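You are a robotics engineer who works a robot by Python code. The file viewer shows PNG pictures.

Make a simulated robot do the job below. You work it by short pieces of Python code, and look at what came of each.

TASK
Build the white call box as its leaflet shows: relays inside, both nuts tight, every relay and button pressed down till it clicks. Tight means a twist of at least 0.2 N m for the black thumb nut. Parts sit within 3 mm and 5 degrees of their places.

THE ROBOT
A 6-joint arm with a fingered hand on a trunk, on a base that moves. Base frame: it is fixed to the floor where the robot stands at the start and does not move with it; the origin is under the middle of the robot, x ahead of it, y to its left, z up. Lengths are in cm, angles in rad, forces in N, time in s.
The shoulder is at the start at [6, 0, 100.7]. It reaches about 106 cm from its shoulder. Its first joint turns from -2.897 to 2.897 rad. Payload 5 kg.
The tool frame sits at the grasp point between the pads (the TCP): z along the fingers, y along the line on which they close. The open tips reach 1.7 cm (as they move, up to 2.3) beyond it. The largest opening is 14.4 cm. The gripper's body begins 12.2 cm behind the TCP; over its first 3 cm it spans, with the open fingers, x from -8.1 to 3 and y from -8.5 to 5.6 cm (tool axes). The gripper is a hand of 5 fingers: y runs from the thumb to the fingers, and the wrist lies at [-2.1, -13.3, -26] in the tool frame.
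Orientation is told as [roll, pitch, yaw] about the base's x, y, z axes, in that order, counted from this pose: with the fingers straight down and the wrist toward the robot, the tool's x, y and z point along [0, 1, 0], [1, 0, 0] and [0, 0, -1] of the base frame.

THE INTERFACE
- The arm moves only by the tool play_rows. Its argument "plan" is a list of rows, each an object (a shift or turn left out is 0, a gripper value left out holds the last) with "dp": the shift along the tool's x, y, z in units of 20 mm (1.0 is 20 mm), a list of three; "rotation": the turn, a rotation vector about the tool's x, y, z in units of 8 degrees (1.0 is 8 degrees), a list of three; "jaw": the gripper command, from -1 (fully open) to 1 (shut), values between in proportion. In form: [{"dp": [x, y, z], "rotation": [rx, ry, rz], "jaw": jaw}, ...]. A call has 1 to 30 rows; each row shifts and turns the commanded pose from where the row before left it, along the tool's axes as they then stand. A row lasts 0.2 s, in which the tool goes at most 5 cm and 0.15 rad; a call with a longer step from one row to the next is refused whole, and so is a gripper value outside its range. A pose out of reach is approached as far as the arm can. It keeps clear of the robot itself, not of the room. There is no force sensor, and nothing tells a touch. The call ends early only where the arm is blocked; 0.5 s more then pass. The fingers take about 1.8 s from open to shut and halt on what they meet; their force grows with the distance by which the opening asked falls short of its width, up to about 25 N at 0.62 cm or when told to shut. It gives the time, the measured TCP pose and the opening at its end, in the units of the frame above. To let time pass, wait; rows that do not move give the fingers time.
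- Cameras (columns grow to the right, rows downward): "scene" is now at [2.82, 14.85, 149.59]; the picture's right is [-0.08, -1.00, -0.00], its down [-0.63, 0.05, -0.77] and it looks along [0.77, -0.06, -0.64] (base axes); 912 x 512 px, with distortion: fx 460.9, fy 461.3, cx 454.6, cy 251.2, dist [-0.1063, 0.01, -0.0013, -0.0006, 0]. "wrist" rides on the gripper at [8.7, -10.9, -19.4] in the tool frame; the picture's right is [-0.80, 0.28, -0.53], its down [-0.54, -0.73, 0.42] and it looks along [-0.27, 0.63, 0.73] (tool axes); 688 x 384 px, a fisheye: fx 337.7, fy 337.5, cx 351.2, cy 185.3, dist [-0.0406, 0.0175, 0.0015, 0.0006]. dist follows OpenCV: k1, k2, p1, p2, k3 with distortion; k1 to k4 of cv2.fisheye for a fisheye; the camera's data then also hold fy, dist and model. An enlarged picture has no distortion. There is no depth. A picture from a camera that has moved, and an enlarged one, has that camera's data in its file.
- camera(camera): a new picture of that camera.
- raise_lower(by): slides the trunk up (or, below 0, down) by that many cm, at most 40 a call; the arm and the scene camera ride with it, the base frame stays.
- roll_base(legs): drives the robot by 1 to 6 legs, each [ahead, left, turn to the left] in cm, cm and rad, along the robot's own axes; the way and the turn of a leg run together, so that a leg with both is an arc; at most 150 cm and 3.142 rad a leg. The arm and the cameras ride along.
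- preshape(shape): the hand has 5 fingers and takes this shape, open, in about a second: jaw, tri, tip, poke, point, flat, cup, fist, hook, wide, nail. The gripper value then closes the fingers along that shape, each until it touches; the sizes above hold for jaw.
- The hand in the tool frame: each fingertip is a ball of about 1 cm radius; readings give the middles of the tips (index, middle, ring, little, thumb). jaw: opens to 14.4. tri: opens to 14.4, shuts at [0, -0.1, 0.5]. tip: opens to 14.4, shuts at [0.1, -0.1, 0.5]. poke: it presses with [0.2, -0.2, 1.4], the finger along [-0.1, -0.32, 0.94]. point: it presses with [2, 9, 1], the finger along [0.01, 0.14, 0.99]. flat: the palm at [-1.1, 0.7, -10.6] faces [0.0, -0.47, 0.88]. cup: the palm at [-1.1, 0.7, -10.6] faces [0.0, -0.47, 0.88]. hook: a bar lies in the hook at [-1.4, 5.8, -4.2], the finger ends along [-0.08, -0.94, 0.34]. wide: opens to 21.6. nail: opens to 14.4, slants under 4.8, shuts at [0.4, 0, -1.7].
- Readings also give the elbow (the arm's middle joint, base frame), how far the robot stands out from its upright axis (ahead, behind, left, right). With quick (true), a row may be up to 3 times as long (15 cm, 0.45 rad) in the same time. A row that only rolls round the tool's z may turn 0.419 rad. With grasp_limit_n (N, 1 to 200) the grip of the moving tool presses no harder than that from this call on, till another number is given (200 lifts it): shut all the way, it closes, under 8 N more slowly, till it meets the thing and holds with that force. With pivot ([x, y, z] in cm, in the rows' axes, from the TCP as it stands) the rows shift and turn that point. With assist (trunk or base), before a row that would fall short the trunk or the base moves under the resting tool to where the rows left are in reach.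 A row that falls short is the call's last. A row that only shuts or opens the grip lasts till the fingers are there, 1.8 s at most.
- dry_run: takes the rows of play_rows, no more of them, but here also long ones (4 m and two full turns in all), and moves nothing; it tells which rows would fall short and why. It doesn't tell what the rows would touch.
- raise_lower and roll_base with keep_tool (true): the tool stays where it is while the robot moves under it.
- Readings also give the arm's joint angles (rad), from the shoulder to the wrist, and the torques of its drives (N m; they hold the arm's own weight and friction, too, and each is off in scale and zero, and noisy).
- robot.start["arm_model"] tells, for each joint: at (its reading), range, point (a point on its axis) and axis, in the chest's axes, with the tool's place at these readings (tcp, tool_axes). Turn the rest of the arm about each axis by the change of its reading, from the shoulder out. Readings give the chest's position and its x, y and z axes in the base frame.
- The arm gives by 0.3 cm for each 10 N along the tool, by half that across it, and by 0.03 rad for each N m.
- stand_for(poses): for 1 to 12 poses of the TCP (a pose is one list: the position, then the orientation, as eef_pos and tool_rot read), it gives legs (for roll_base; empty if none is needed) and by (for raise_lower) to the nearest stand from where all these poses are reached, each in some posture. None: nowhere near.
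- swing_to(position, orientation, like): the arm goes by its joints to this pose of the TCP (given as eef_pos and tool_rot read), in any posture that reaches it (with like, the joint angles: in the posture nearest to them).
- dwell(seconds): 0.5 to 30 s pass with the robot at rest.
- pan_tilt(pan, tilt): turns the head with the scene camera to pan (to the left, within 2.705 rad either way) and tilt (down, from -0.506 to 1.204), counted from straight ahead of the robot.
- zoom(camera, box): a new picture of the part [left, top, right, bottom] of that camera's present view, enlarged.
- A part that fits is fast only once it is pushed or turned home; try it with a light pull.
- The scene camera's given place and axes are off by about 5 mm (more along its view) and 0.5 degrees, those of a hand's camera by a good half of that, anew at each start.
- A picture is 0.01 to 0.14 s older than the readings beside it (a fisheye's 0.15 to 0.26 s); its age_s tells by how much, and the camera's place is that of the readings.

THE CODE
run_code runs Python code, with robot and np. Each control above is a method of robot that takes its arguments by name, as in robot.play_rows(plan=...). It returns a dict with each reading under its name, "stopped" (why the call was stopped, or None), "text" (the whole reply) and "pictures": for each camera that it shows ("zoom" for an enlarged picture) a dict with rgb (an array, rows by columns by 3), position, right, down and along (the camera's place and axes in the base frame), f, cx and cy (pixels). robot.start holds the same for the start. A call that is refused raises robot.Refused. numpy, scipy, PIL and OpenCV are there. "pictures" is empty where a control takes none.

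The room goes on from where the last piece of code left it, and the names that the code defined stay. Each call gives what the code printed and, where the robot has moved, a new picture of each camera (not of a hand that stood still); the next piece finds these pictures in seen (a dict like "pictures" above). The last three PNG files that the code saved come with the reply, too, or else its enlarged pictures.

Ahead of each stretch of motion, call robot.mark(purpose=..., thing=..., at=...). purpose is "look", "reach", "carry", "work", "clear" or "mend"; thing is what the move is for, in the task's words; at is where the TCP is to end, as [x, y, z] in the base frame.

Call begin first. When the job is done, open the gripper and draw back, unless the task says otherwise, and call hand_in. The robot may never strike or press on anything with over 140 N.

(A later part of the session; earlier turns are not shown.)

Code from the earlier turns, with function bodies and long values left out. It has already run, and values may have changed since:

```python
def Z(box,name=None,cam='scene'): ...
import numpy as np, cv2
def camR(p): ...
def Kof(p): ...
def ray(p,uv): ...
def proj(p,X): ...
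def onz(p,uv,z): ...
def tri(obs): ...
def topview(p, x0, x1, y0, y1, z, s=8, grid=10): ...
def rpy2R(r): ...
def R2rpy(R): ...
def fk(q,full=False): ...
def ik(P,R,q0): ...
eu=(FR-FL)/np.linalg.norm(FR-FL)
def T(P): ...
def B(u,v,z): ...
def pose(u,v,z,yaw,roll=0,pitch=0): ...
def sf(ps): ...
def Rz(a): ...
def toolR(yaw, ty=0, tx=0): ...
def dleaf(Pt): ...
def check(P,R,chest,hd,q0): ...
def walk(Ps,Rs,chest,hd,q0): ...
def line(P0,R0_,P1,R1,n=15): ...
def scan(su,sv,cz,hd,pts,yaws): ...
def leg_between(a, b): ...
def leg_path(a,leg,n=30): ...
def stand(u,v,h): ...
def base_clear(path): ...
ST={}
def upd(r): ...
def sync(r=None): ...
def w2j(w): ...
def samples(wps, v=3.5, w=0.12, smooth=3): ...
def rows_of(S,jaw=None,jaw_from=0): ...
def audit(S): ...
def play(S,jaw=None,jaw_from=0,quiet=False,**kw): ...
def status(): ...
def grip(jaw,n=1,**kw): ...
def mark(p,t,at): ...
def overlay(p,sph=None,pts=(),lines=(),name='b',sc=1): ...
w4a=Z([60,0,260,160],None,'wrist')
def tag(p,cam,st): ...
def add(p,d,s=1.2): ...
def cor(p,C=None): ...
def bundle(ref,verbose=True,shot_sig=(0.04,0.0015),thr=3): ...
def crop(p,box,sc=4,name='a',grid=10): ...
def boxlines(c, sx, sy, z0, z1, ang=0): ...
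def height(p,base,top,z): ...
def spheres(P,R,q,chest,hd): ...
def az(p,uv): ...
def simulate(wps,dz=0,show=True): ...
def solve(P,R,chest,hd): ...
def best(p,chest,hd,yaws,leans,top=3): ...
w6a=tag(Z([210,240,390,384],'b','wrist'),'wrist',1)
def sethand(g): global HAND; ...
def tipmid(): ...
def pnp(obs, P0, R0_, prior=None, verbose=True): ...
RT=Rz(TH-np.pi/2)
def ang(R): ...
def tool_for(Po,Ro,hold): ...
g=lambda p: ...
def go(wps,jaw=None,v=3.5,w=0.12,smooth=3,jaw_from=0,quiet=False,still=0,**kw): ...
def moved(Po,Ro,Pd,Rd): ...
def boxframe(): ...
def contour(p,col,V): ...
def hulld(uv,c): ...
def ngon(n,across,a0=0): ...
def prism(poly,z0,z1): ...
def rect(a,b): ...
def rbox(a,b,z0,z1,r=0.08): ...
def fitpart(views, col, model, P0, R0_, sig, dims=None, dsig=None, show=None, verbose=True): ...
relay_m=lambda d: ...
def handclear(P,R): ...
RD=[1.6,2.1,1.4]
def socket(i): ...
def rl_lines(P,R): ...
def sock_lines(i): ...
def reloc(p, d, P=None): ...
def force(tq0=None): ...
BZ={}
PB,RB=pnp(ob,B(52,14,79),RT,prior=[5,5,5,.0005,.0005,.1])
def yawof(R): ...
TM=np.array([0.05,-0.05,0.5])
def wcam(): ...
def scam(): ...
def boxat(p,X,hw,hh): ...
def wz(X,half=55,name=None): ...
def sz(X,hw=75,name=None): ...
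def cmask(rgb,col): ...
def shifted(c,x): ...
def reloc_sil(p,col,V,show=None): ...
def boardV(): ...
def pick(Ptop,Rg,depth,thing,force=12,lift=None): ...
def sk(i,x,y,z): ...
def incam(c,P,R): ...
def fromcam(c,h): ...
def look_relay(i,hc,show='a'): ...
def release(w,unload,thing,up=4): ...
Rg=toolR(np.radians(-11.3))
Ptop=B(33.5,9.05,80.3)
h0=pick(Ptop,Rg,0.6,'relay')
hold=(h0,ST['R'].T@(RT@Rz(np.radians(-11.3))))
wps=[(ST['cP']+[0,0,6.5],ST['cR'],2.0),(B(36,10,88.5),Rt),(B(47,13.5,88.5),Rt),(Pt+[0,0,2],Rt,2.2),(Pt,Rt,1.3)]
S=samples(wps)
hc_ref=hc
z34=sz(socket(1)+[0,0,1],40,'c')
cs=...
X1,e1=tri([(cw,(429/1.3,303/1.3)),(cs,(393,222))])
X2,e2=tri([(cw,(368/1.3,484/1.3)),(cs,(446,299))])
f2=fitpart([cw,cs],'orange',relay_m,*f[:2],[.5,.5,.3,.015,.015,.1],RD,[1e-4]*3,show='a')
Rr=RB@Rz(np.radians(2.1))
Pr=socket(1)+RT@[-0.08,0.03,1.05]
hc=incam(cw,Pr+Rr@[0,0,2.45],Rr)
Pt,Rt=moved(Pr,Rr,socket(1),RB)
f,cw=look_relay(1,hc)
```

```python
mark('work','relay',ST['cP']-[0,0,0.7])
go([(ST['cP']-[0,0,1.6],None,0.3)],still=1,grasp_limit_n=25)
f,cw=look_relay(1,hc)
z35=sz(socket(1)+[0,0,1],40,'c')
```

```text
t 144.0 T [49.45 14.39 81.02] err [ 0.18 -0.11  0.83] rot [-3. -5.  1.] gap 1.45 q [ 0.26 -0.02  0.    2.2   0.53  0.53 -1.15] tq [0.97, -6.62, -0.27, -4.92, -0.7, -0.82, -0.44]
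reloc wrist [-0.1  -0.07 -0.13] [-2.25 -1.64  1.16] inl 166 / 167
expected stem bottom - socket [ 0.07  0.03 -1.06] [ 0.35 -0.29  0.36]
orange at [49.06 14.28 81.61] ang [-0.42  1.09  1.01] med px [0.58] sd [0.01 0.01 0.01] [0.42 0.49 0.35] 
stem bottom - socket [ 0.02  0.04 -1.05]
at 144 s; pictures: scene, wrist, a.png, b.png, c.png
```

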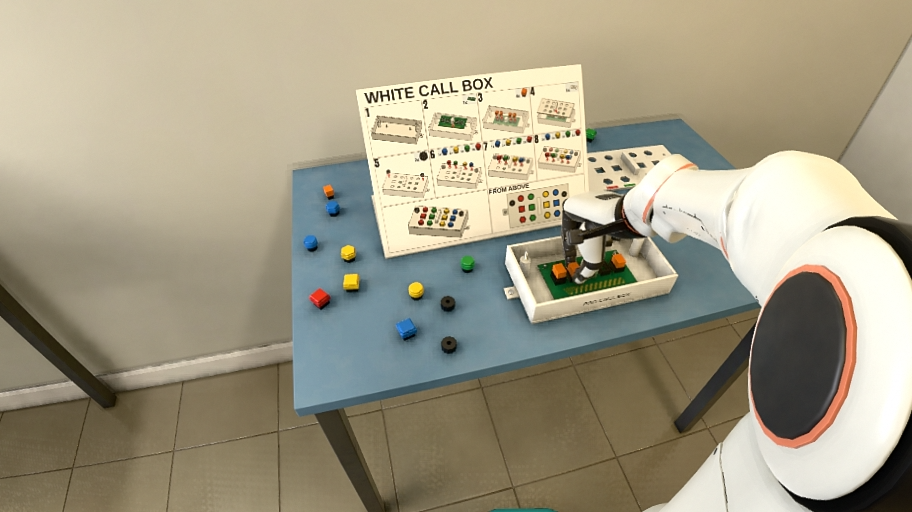

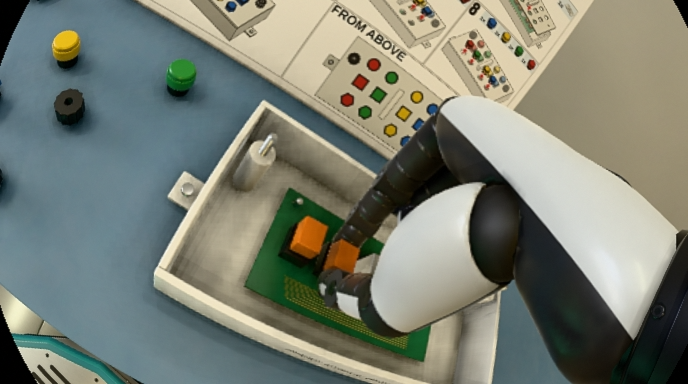

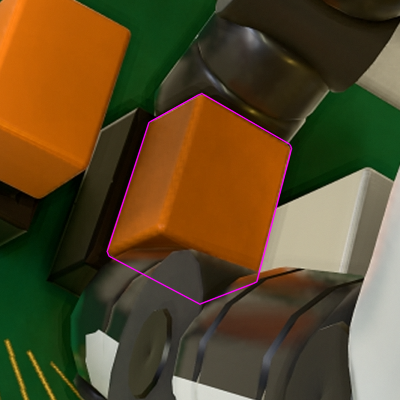

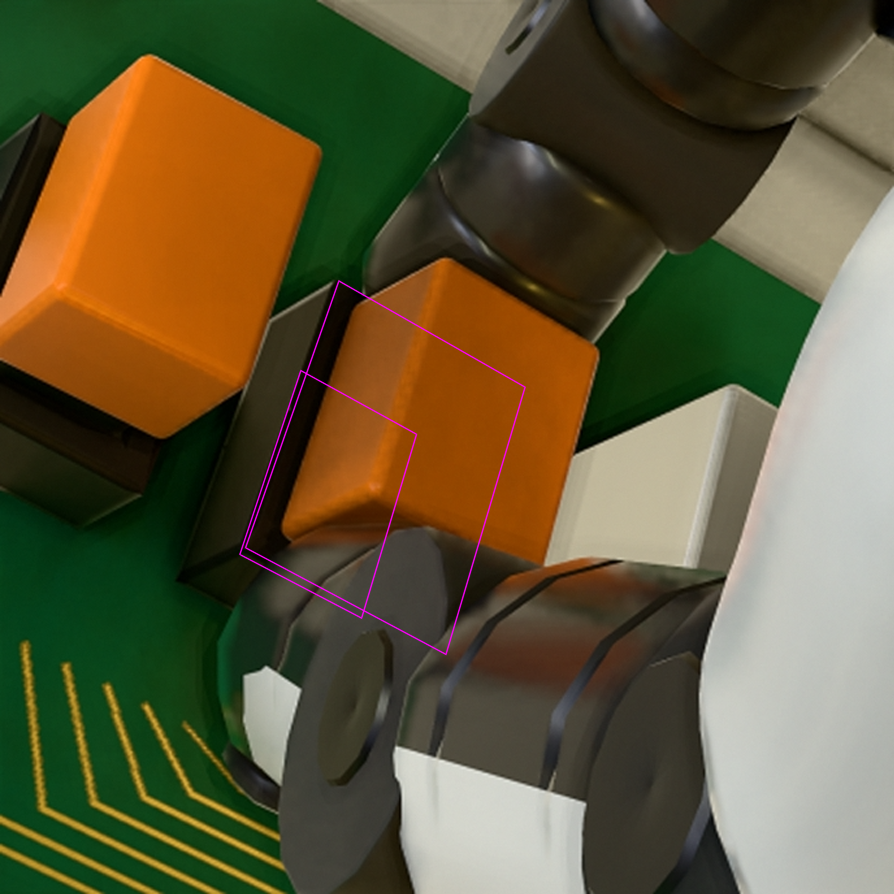

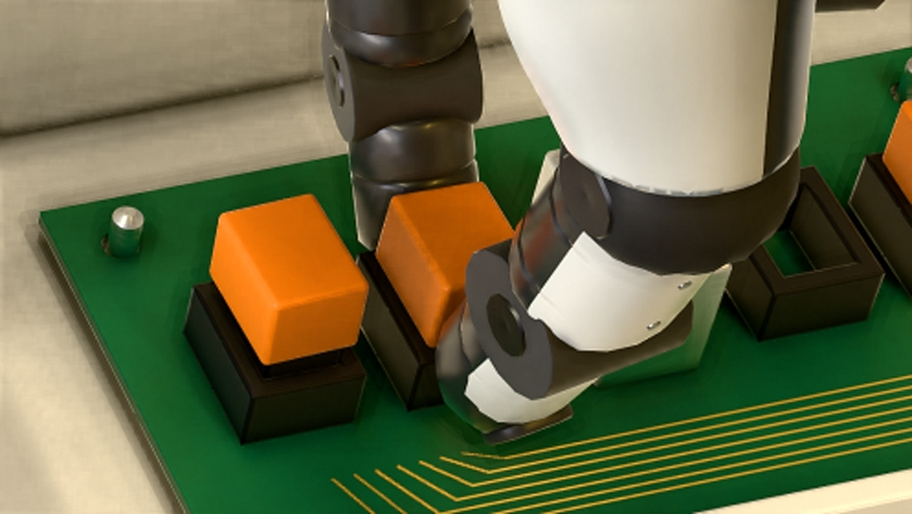

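```python
release(3.5,0.95,'relay',0.6)
Pn=ST['cP']+(socket(0)-socket(1))+[0,0,0.5]
mark('reach','relay',Pn)
go([(ST['cP']+[0,0,0.4]-0.5*eu,None,0.8),(Pn,None,1.2)],quiet=True)
grip(1.0,n=2,grasp_limit_n=25);status()
mark('work','relay',Pn-[0,0,0.55])
go([(ST['cP']-[0,0,1.5],None,0.3)],still=1)
f,cw=look_relay(0,hc)
z36=sz(socket(0)+[0,0,1]+3*eu,45,'c')
```

```text
grip gap 4.36 tips [-0.03, 3.31, 0.52] [-0.01, -2.88, 0.42] None
grip gap 1.64 tips [0.15, 1.56, 0.59] [-0.02, -2.19, 0.39] None
t 149.5 T [46.58 14.27 81.52] err [ 0.06 -0.12 -0.12] rot [-3.  3.  4.] gap 1.64 q [ 0.19 -0.06  0.    2.23  0.46  0.51 -1.02] tq [0.24, -16.06, -0.29, -14.14, 0.82, -1.0, -0.04]
t 151.2 T [46.64 14.31 81.23] err [ 0.12 -0.16  1.09] rot [-2. -5. -0.] gap 1.75 q [ 0.19 -0.06  0.    2.24  0.49  0.49 -1.03] tq [-0.3, -5.73, -0.29, -4.51, -0.47, -0.27, -0.27]
reloc wrist [-0.1  -0.13 -0.07] [ 1.05 -1.13  1.24] inl 150 / 151
expected stem bottom - socket [ 0.16  0.04 -1.02] [ 0.46 -0.19  0.38]
orange at [46.51 14.54 81.66] ang [-1.03  1.27 19.57] med px [15.37] sd [0.02 0.01 0.01] [0.52 0.55 1.27] 
stem bottom - socket [ 0.3   0.27 -1.  ]
at 151 s; pictures: scene, wrist, a.png, b.png, c.png
```

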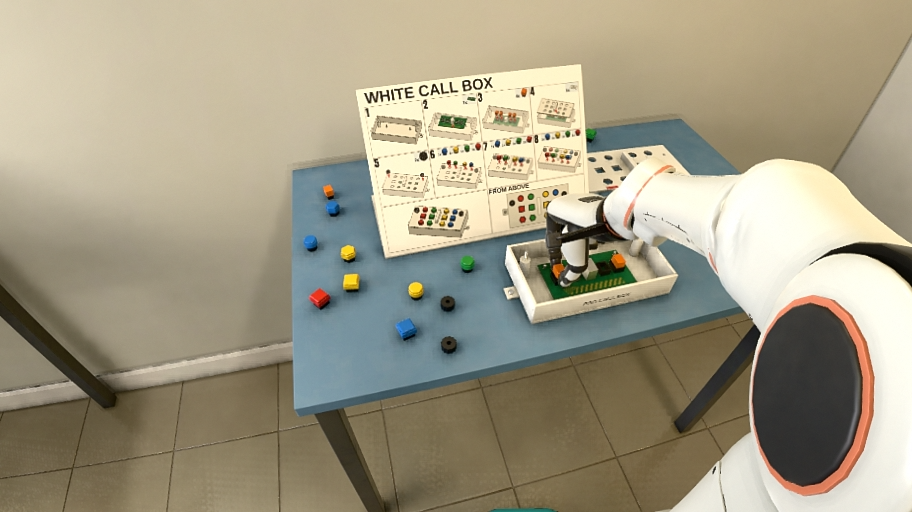

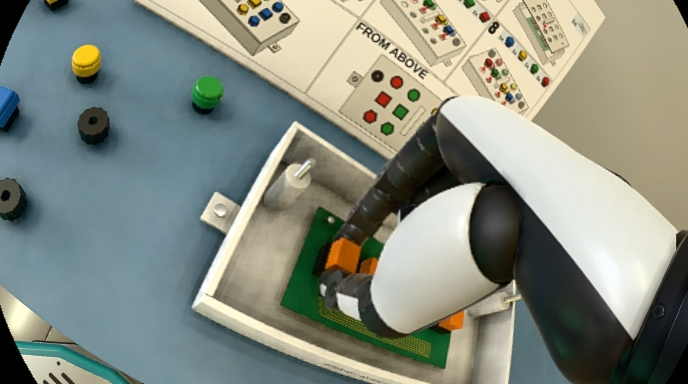

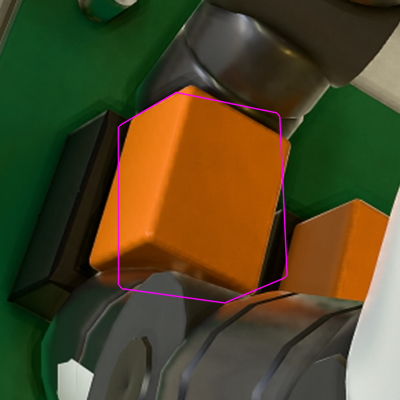

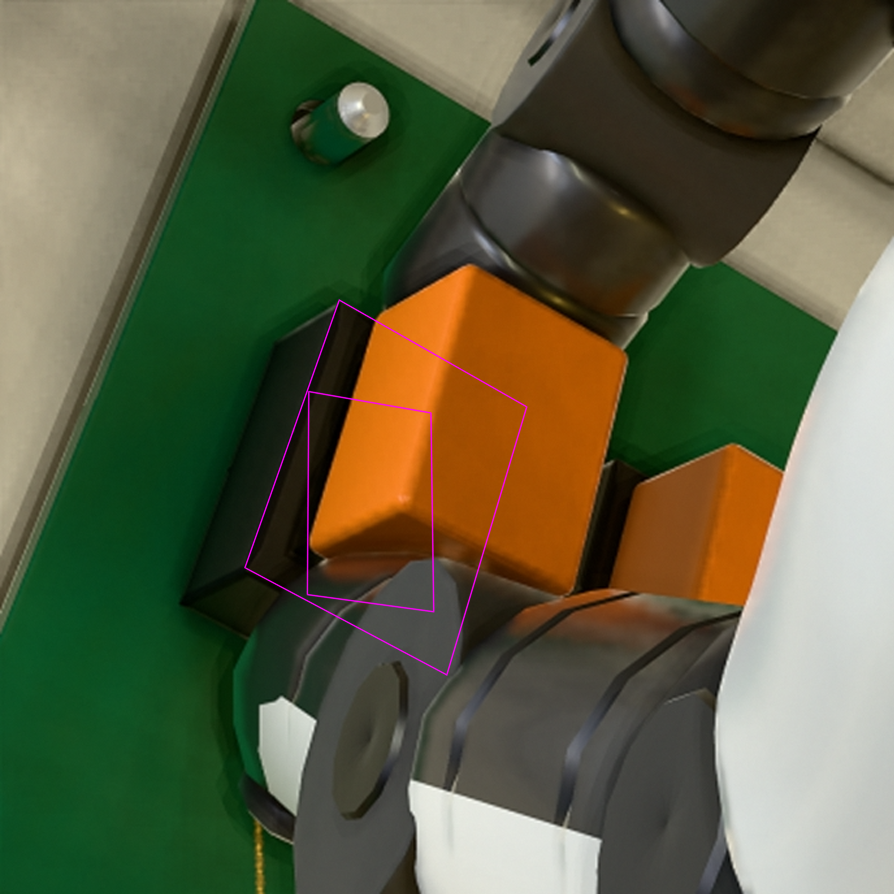

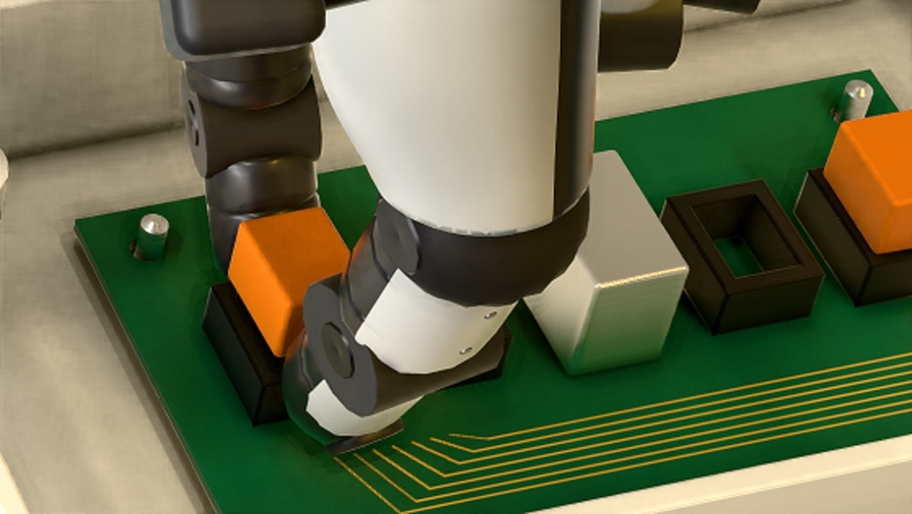

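```python
cs=reloc(z36,[(sk(0,-1,1,0),(210,286)),(sk(2,-1,1,0),(665,197)),(sk(2,1,1,0),(765,179)),(sk(3,-1,1,0),(807,170)),(sk(0,-1,-1,-1),(254,425)),(sk(2,-1,-1,-1),(716,335))])
for i in (0,3):
    g_=fitpart([cs],'orange',relay_m,socket(i)+[0,0,1.5],RB,[.02,.02,.5,.005,.005,.02],RD,[1e-4]*3,show='ab'[i>0]);print(i,g_[0][2]-socket(i)[2])
```

```text
reloc [-0.02  0.   -0.02] [ 0.59 -0.66  1.14] res 4.0
orange at [46.18 14.2  82.08] ang [-0.06  0.08  1.79] med px [0.59] sd [0.02 0.01 0.02] [0.27 0.28 0.49] 
0 1.86301441032019
orange at [57.8  14.27 81.59] ang [ 0.1   0.15 -0.49] med px [0.27] sd [0.02 0.01 0.02] [0.27 0.27 0.48] 
3 1.3701604155477014
at 151 s; pictures: a.png, b.png
```

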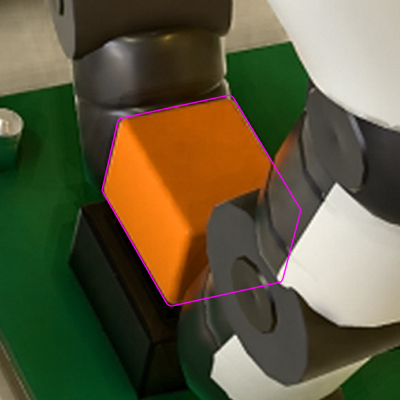

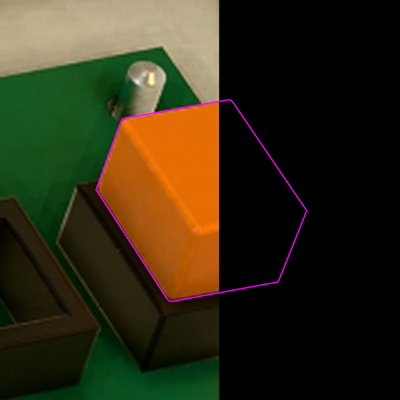

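```python
mark('mend','relay',ST['P']+[0,0,0.9])
go([(ST['cP']+[0,0,1.1],None,0.6)],quiet=True,smooth=1)
grip(w2j(2.8))
go([(ST['cP']+[0,0,0.85],None,0.6)],quiet=True)
grip(1.0,n=2,grasp_limit_n=25);status()
mark('work','relay',ST['cP']-[0,0,0.5])
go([(ST['cP']-[0,0,1.7],None,0.3)],still=1)
z36=sz(socket(0)+[0,0,1]+3*eu,45,'c')
cs=reloc(z36,[(sk(0,-1,1,0),tuple(proj(cs,sk(0,-1,1,0))))])
g_=fitpart([cs],'orange',relay_m,socket(0)+[0,0,1.5],RB,[.02,.02,.5,.005,.005,.02],RD,[1e-4]*3,show='a');print(g_[0][2]-socket(0)[2])
```

```text
grip gap 2.94 tips [-0.03, 2.37, 0.44] [-0.06, -2.44, 0.31] None
grip gap 1.8 tips [0.84, 1.34, 0.46] [0.17, -2.08, 0.37] None
t 156.4 T [46.97 14.37 81.9 ] err [ 0.3  -0.44 -0.19] rot [-6.  4. -2.] gap 1.8 q [ 0.19 -0.07  0.    2.23  0.44  0.52 -0.99] tq [-4.02, -16.07, -0.21, -12.85, 1.63, 0.71, 0.19]
t 158.3 T [46.51 14.43 81.27] err [0.18 0.01 0.88] rot [-3. -1.  3.] gap 1.69 q [ 0.19 -0.06  0.    2.24  0.48  0.5  -1.03] tq [0.86, -6.61, -0.22, -6.52, -0.4, -1.08, -0.41]
reloc [-0. -0.  0.] [ 0.25 -0.75 -0.02] res 0.0
orange at [46.18 14.21 81.65] ang [-0.04  0.03  1.07] med px [0.4] sd [0.02 0.01 0.02] [0.27 0.28 0.47] 
1.4359829047989905
at 158 s; pictures: scene, wrist, c.png, a.png
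```

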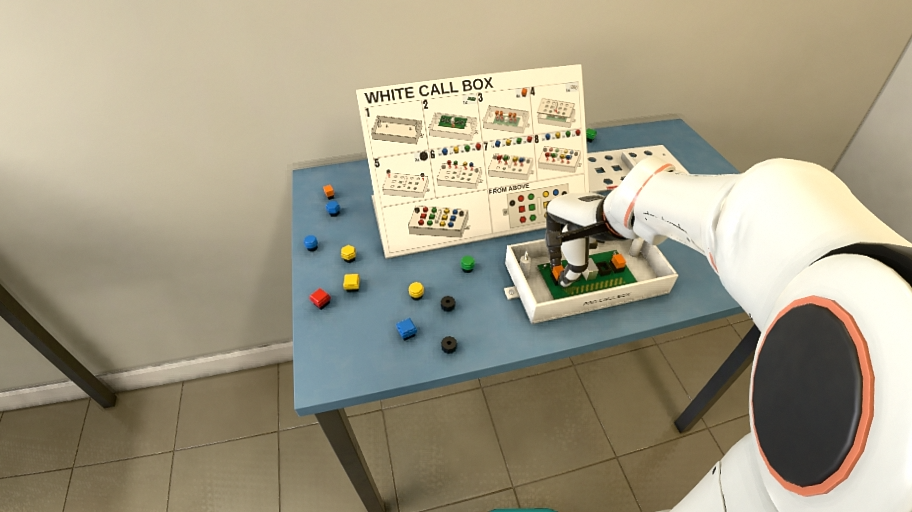

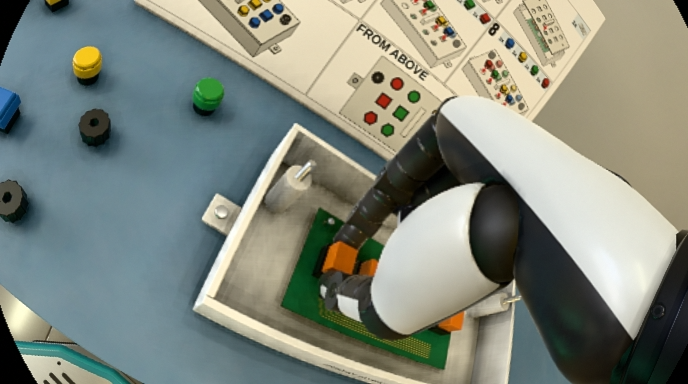

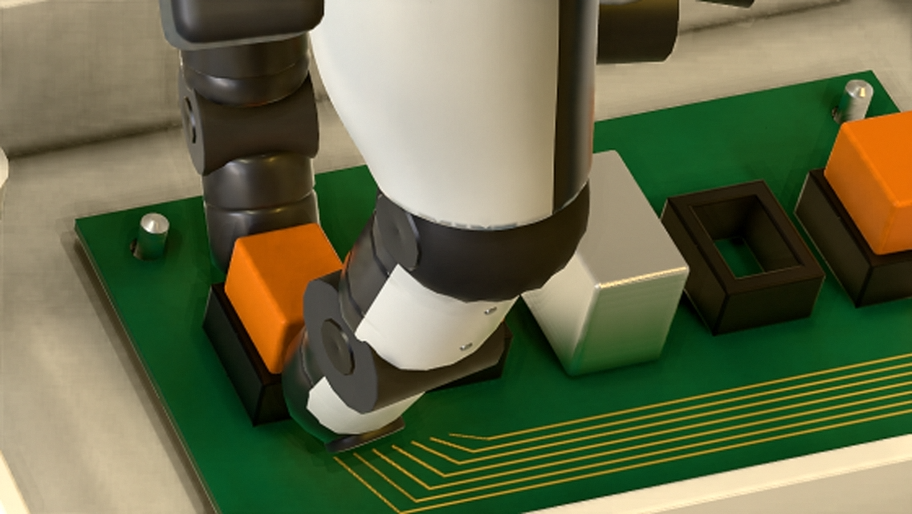

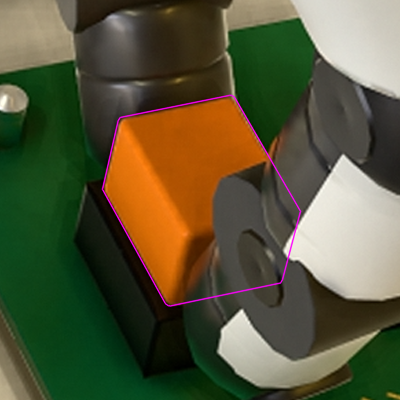

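```python
release(3.1,0.95,'relay')
R1=fitpart([cor(w6a),cor(w4a)],'orange',relay_m,B(8.2,48.5,80.35),RT@Rz(np.radians(15)),[1,1,.05,1e-4,1e-4,.5],RD,[1e-4]*3)
sethand(3.1)
Rg=toolR(yawof(R1[1]),-0.1);Pg=R1[0]+[0,0,-0.45]-Rg@TM
wps=[(ST['cP']+[0,0,4.5],ST['cR'],2.0),(B(42,15,89),ST['cR']),(B(16,21,89),toolR(0.15,-0.1)),(B(7.5,34,88),Rg),(Pg+[0,0,5.5],Rg),(Pg+[0,0,3.2],Rg,1.6)]
S=samples(wps);print(audit(S),audit(samples(wps+[(Pg,Rg)])));d=robot.dry_run(plan=rows_of(samples(wps+[(Pg,Rg)])));print(d['text'])
if d['text'].startswith('every'):
    mark('reach','relay',Pg)
    play(S+[S[-1]])
    w37=wz(R1[0],75,'b');z37=sz(PB,70,'c')
    f=fitpart([cor(w37)],'orange',relay_m,*R1[:2],[1,1,1e-3,1e-4,1e-4,.5],RD,[1e-4]*3,show='a')
```

```text
grip gap 3.46 tips [-0.06, 2.53, 0.6] [0.02, -2.67, 0.38] None
orange at [ 8.18 48.48 80.48] ang [ 0.   -0.   15.15] med px [0.55, 0.55] sd [0.01 0.01 0.03] [0.01 0.01 0.55] 
{'e': np.float64(0.0), 'm': np.float64(0.33), 'q5': np.float64(0.51), 'dq': np.float64(0.18), 'leaf': (np.float64(2.0), 'hand5'), 'wall': (np.float64(8.4), 'hand7'), 'q': array([-0.54,  0.92,  0.  ,  0.77, -0.39,  0.95, -0.19]), 'n': 24} {'e': np.float64(0.0), 'm': np.float64(0.33), 'q5': np.float64(0.51), 'dq': np.float64(0.18), 'leaf': (np.float64(2.0), 'hand5'), 'wall': (np.float64(8.4), 'hand7'), 'q': array([-0.54,  0.93,  0.  ,  0.83, -0.37,  0.87, -0.15]), 'n': 25}
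every row is in reach
fingertips at the last pose, as now bent (base frame): [[86.3, 13.5, 79.7], [84.1, 11.3, 87.4], [85.1, 9.3, 88.8], [85.9, 7.9, 89.7], [82.0, 10.3, 79.9]]
t 166.2 T [ 8.24 48.55 83.33] err [ 0.05 -0.06 -0.41] rot [-4.  4. -1.] gap 3.45 q [-0.55  0.92  0.    0.77 -0.39  0.96 -0.2 ] tq [-0.13, -36.17, -0.24, -15.52, -0.4, -2.09, 0.01]
orange at [ 8.16 48.29 80.48] ang [ 0.   -0.   14.97] med px [0.64] sd [0.01 0.01 0.  ] [0.01 0.01 0.54]
at 166 s; pictures: scene, wrist, b.png, c.png, a.png
```

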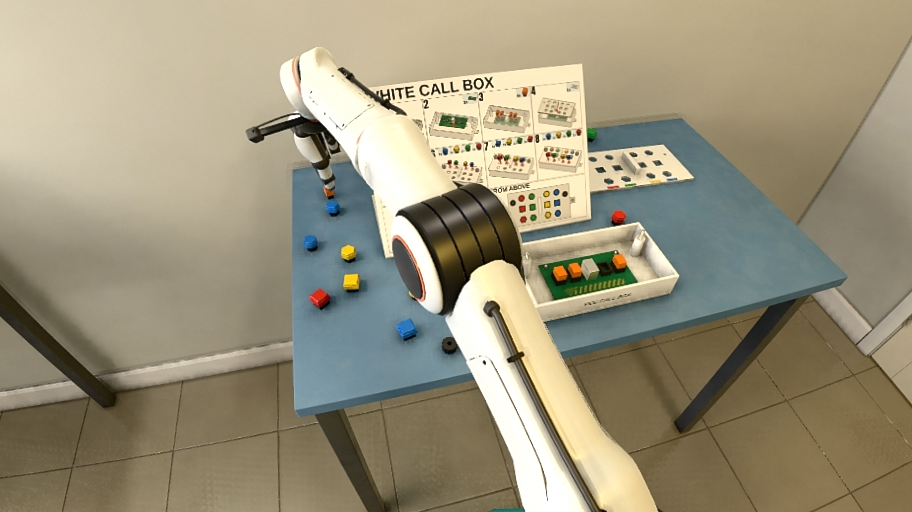

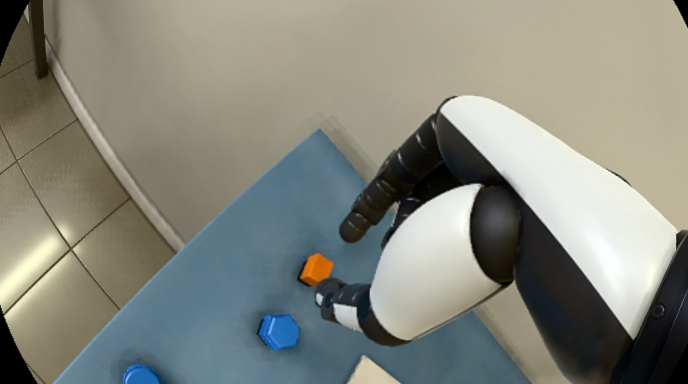

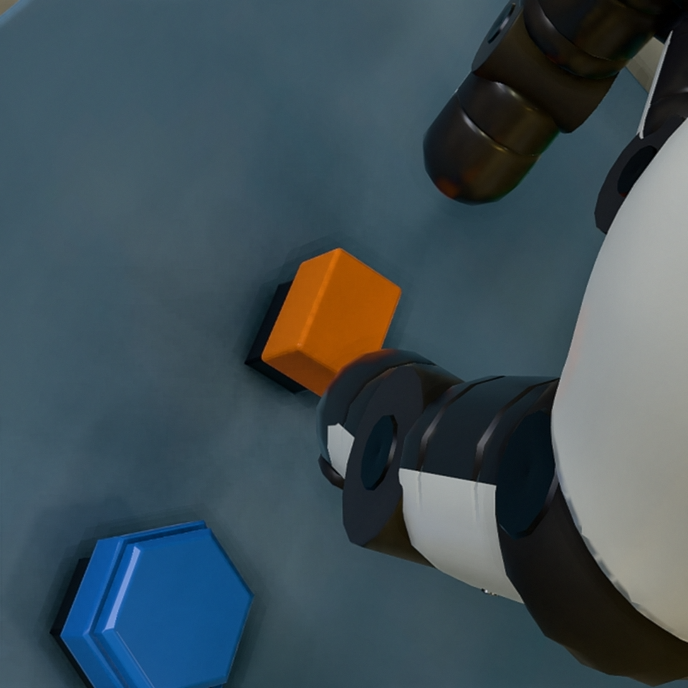

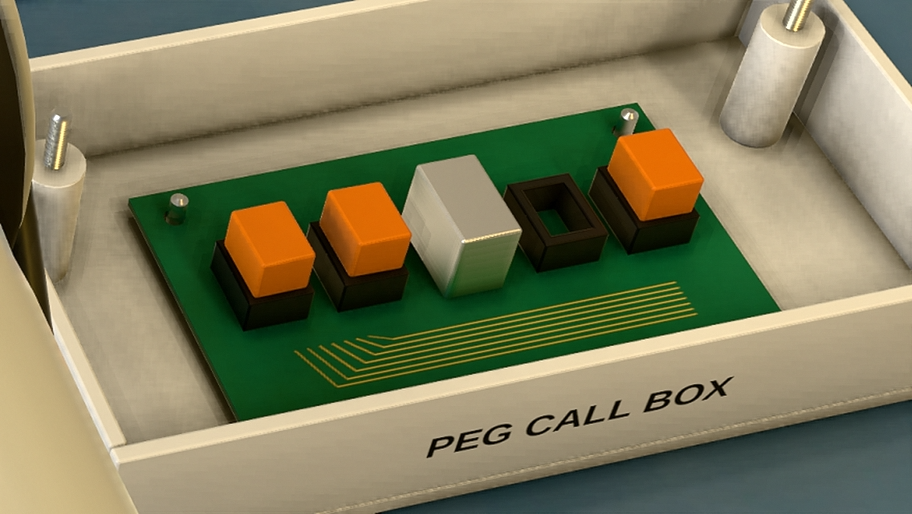

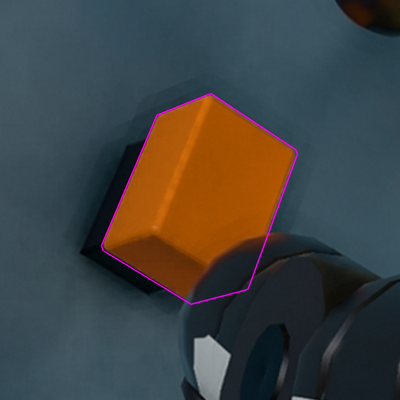

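```python
cs=reloc(z37,[(sk(0,-1,1,0),(215,242)),(sk(2,-1,1,0),(506,184)),(sk(2,1,1,0),(569,173)),(sk(3,-1,1,0),(597,167)),(sk(0,-1,-1,-1),(243,330)),(sk(2,-1,-1,-1),(537,273)),(sk(3,-1,-1,-1),(627,255))])
for i in (0,1,3):
    g_=fitpart([cs],'orange',relay_m,socket(i)+[0,0,1.5],RB,[.02,.02,.5,.005,.005,.02],RD,[1e-4]*3,verbose=False);print(i,round(g_[0][2]-socket(i)[2],2),g_[3])
BZ['bh']=[wz(B(8.7,42.7,80),38),w6a,w4a]
f=fitpart([cor(w37)],'orange',relay_m,R1[0]*[1,1,0]+[0,0,80.33],R1[1],[1,1,1e-3,1e-4,1e-4,.5],RD,[1e-4]*3)
Rg=toolR(yawof(f[1]),-0.1);Ptop=f[0]+0.12*Rg[:,1]
h0=pick(Ptop,Rg,0.5,'relay');hold=(ST['R'].T@(f[0]-ST['P']),ST['R'].T@f[1])
Pt,Rt=tool_for(socket(2)+[0,0,2.45+0.9],RB,hold)
wps=[(ST['cP']+[0,0,6],ST['cR'],2.0),(B(7.5,34,88.5),ST['cR']),(B(17,21,89),Rt),(B(50,14.5,89),Rt),(Pt+[0,0,2.5],Rt,2.2),(Pt,Rt,1.3)]
S=samples(wps);print(audit(S))
mark('carry','relay',Pt-[0,0,1.9])
r=play(S+[S[-1]]*2)
```

```text
reloc [-0.01 -0.   -0.02] [ 0.74 -0.52  0.94] res 1.9
0 1.41 0.3
1 1.47 0.31
3 1.38 0.28
orange at [ 8.2  48.38 80.33] ang [ 0.   -0.   14.86] med px [0.43] sd [0.01 0.01 0.  ] [0.01 0.01 0.49] 
grip gap 1.71 tips [0.12, 1.63, 0.48] [-0.05, -2.02, 0.43] None
t 169.2 T [ 8.12 48.49 80.54] err [-0.07  0.02  0.21] rot [-4. -0.  1.] gap 1.71 q [-0.55  0.92  0.    0.83 -0.38  0.87 -0.14] tq [0.26, -36.24, -0.35, -15.84, -0.35, -2.01, -0.03]
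{'e': np.float64(0.0), 'm': np.float64(0.41), 'q5': np.float64(0.58), 'dq': np.float64(0.19), 'leaf': (np.float64(2.2), 'hand18'), 'wall': (np.float64(8.4), 'hand7'), 'q': array([ 0.34, -0.01,  0.  ,  2.12,  0.43,  0.58, -1.21]), 'n': 28}
t 176.1 T [54.91 14.4  83.88] err [0.01 0.04 0.1 ] rot [ 1. -0.  1.] gap 1.75 q [ 0.33 -0.02  0.    2.12  0.43  0.58 -1.2 ] tq [-0.05, -16.82, -0.25, -14.26, 0.84, -1.0, 0.0]
at 176 s; pictures: scene, wrist, 292_zoom.png
```

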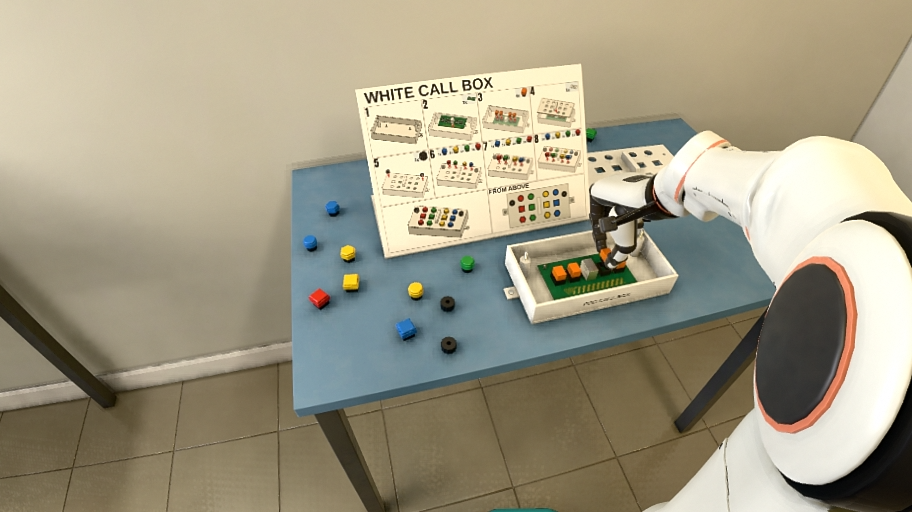

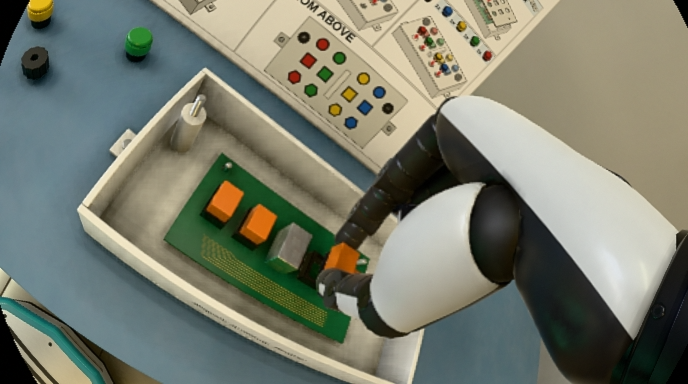

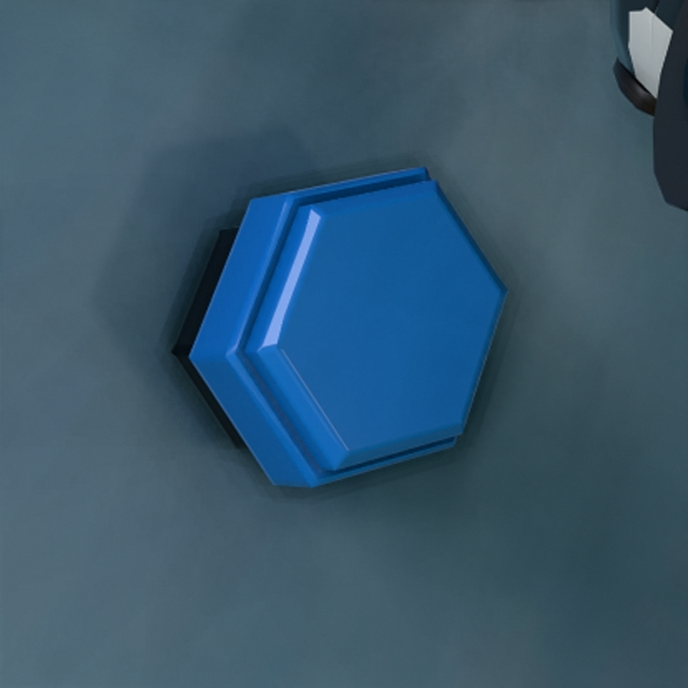

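```python
wc=cor(wcam());hc=incam(wc,ST['P']+ST['R']@hold[0],ST['R']@hold[1]);print(hc[0],hc_ref[0])
f,cw=look_relay(2,hc)
z38=sz(socket(2)+[0,0,1],40,'c')
```

```text
[-0.35  5.27 22.76] [-0.31  4.8  22.21]
reloc wrist [ 0.01  0.03 -0.07] [-2.41  0.85  1.04] inl 154 / 154
expected stem bottom - socket [ 0.01 -0.08  1.04] [0.   0.02 0.11]
orange at [55.12 14.37 83.71] ang [-0.75  0.46 -0.22] med px [0.78] sd [0.01 0.01 0.01] [0.46 0.51 0.41] 
stem bottom - socket [0.11 0.1  1.05]
at 176 s; pictures: a.png, b.png, c.png
```

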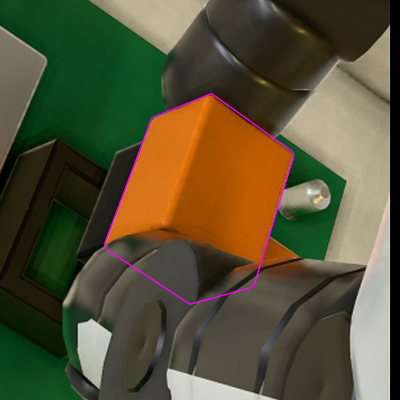

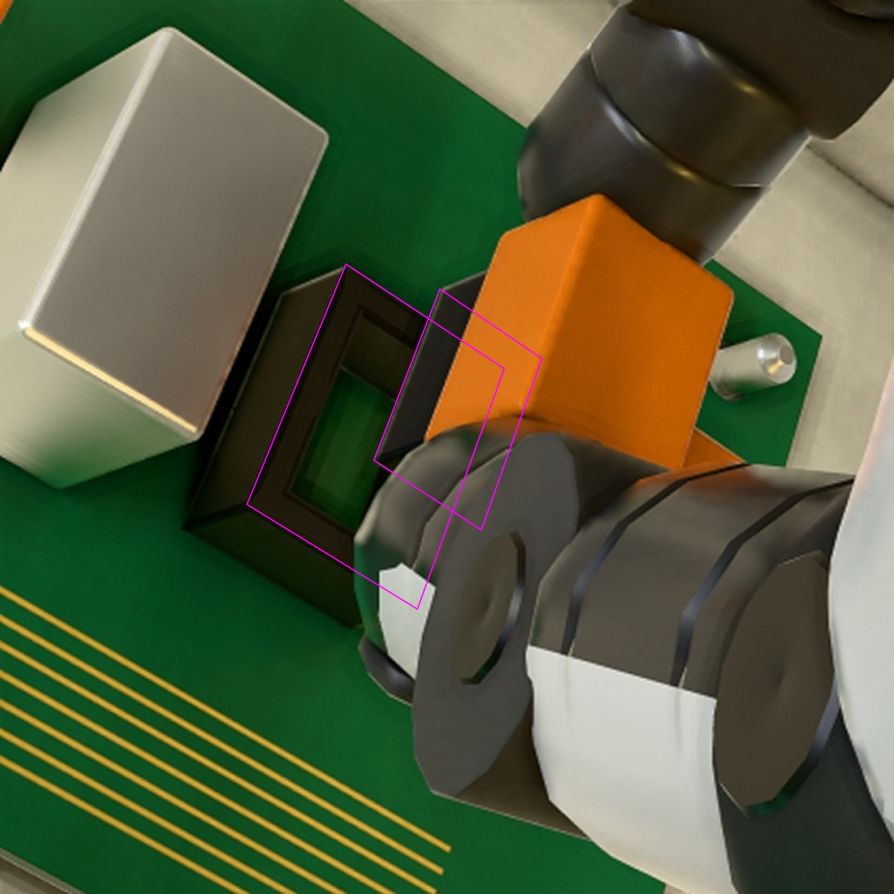

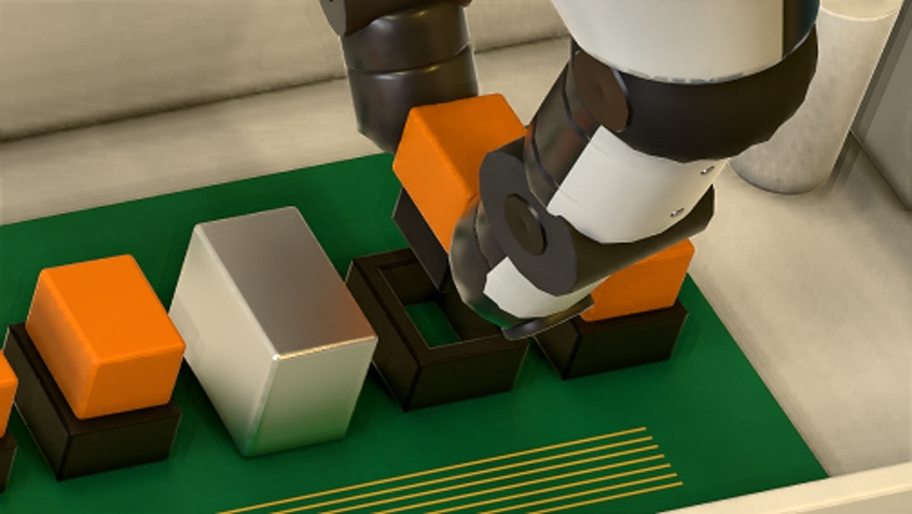

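```python
cs=reloc(z38,[(sk(2,-1,1,0),(353,259)),(sk(1,-1,1,0),(9,325)),(sk(2,-1,-1,-1),(406,412)),(sk(3,-1,-1,-1),(563,380)),(sk(1,-1,-1,-1),(58,480))])
X1,e1=tri([(cw,(439/1.3,289/1.3)),(cs,(391,217))]);X2,e2=tri([(cw,(374/1.3,460/1.3)),(cs,(441,293))])
print(T(X1)-T(socket(2)),e1,T(X2)-T(socket(2)),e2)
f2=fitpart([cw,cs],'orange',relay_m,*f[:2],[.5,.5,.3,.015,.015,.1],RD,[1e-4]*3,show='a')
print('stem bottom - socket',T(f2[0]+f2[1]@[0,0,-2.45])-T(socket(2)))
```

```text
reloc [-0.01 -0.   -0.01] [ 0.84 -0.67  1.34] res 2.0
[-0.62  0.9   1.16] [0.08, 0.08] [-0.58 -0.75  1.12] [0.06, 0.06]
orange at [55.18 14.64 83.46] ang [-1.68  0.89  3.89] med px [8.44, 1.57] sd [0.06 0.02 0.07] [0.68 0.75 0.69] 
stem bottom - socket [0.15 0.32 0.8 ]
at 176 s; pictures: a.png
```

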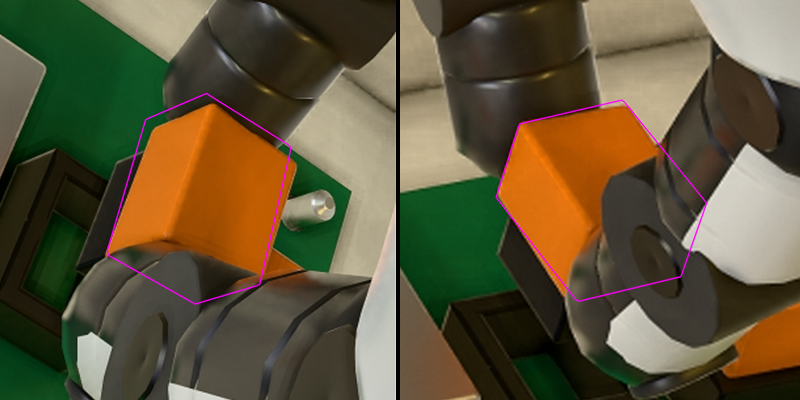

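```python
Rr=RB@Rz(np.radians(0.3));Pr=socket(2)+RT@[0.03,0.09,1.1]
hc=incam(cw,f[0],f[1])
Pt,Rt=moved(Pr,Rr,socket(2),RB)
mark('carry','relay',Pt-[0,0,0.55])
go([(Pt+[0,0,0.35],Rt,0.35)],still=2)
f,cw=look_relay(2,hc)
z39=sz(socket(2)+[0,0,1],40,'c')
```

```text
t 177.7 T [54.98 14.31 82.96] err [ 0.06 -0.06 -0.07] rot [-1. -1.  2.] gap 1.75 q [ 0.33 -0.01  0.    2.14  0.45  0.56 -1.21] tq [0.49, -17.39, -0.35, -14.09, 0.93, -0.82, -0.07]
reloc wrist [-0.02 -0.13 -0.01] [2.21 0.26 4.41] inl 152 / 152
expected stem bottom - socket [-0.01  0.12  0.14] [-0.59  0.72 -0.58]
orange at [55.02 14.39 82.81] ang [-1.15  0.96 -0.87] med px [0.72] sd [0.01 0.01 0.01] [0.46 0.5  0.4 ] 
stem bottom - socket [-0.02  0.1   0.15]
at 178 s; pictures: scene, wrist, a.png, b.png, c.png
```

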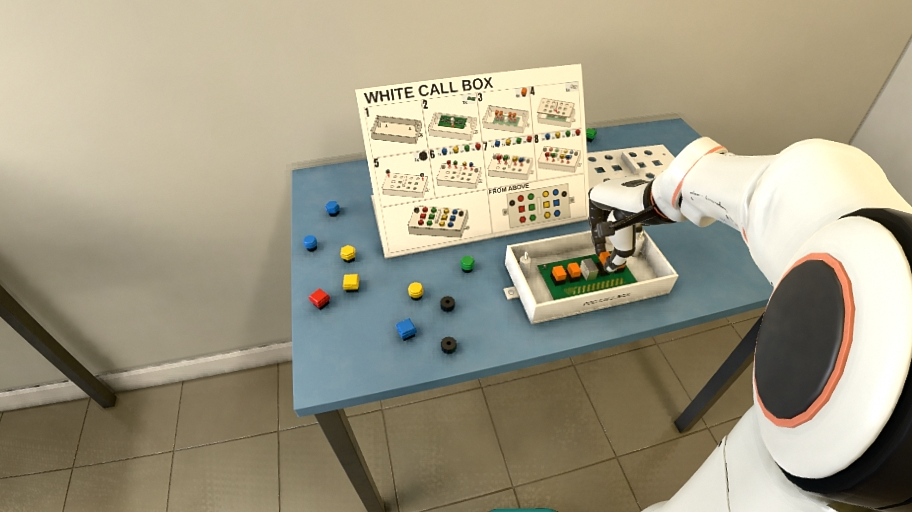

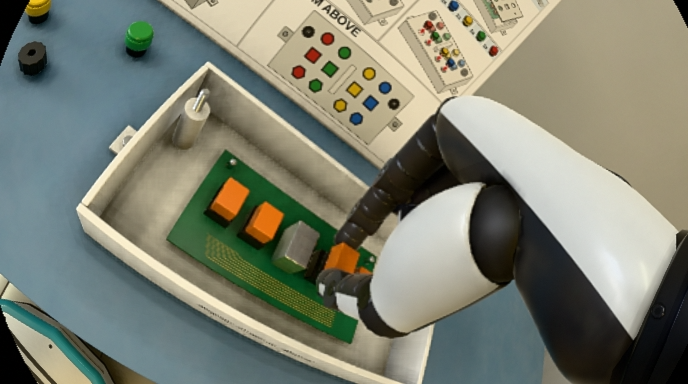

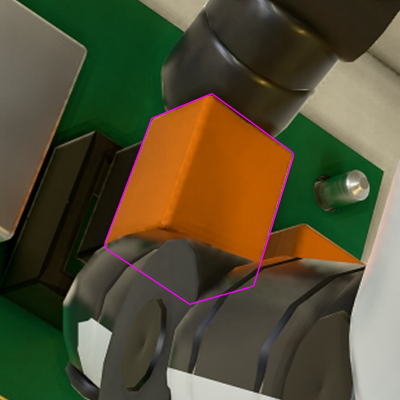

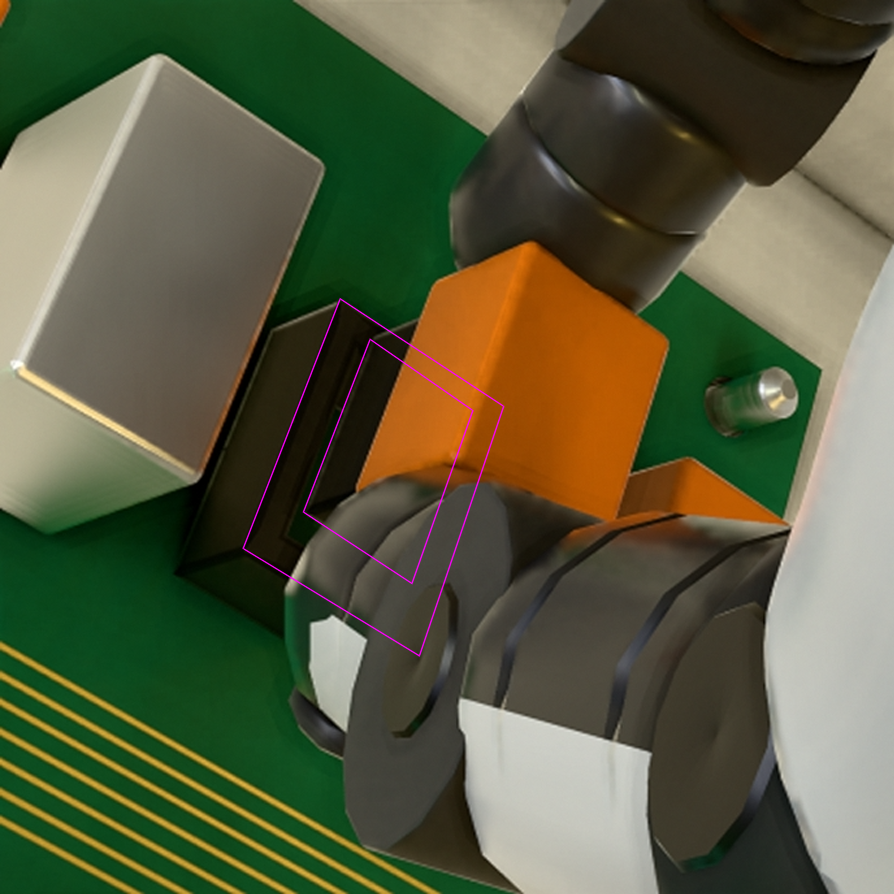

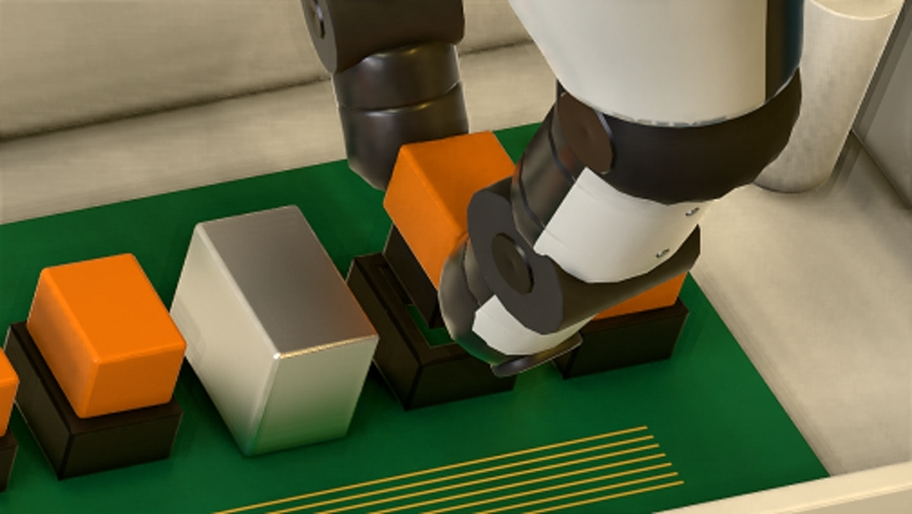

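```python
cs=reloc(z39,[(sk(2,-1,1,0),(354,258)),(sk(1,-1,1,0),(10,324)),(sk(2,-1,-1,-1),(406,411)),(sk(3,-1,-1,-1),(563,379)),(sk(1,-1,-1,-1),(58,479))])
X1,e1=tri([(cw,(370/1.3,340/1.3)),(cs,(382,253))]);X2,e2=tri([(cw,(304/1.3,512/1.3)),(cs,(431,328))])
print(T(X1)-T(socket(2)),e1,T(X2)-T(socket(2)),e2)
f2=fitpart([cw,cs],'orange',relay_m,*f[:2],[.5,.5,.3,.015,.015,.1],RD,[1e-4]*3,show='a')
print('stem bottom - socket',T(f2[0]+f2[1]@[0,0,-2.45])-T(socket(2)))
```

```text
reloc [-0.01 -0.   -0.01] [ 0.62 -0.7   0.98] res 2.5
[-0.79  0.74  0.51] [0.01, 0.01] [-0.72 -0.85  0.42] [0.01, 0.01]
orange at [54.93 14.3  82.96] ang [-2.09  0.79 -1.06] med px [0.56, 0.83] sd [0.03 0.01 0.04] [0.48 0.58 0.38] 
stem bottom - socket [-0.1  -0.02  0.3 ]
at 178 s; pictures: a.png
```

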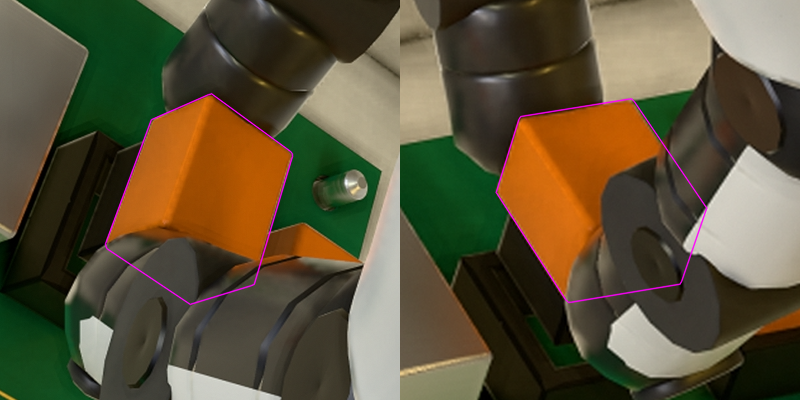

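```python
hc=incam(cw,f2[0],f2[1])
Pt=ST['cP']+0.1*eu
mark('carry','relay',Pt-[0,0,0.9])
go([(Pt-[0,0,0.1],None,0.12),(Pt-[0,0,0.9],None,0.3)],still=2)
f,cw=look_relay(2,hc)
z40=sz(socket(2)+[0,0,1],40,'c')
```

```text
t 179.4 T [54.92 14.29 82.22] err [-0.02  0.09  0.09] rot [-0. -2.  2.] gap 1.86 q [ 0.33  0.    0.    2.15  0.48  0.54 -1.23] tq [0.38, -15.76, -0.25, -12.33, 0.6, -0.77, -0.08]
reloc wrist [-0.02 -0.05 -0.1 ] [-0.88 -1.01  1.7 ] inl 152 / 152
expected stem bottom - socket [-0.07 -0.06 -0.4 ] [-2.22  0.78 -1.  ]
orange at [55.13 14.36 82.28] ang [-3.18  1.1  17.57] med px [8.58] sd [0.02 0.01 0.01] [0.53 0.54 1.14] 
stem bottom - socket [ 0.11 -0.02 -0.39]
at 179 s; pictures: scene, wrist, a.png, b.png, c.png
```

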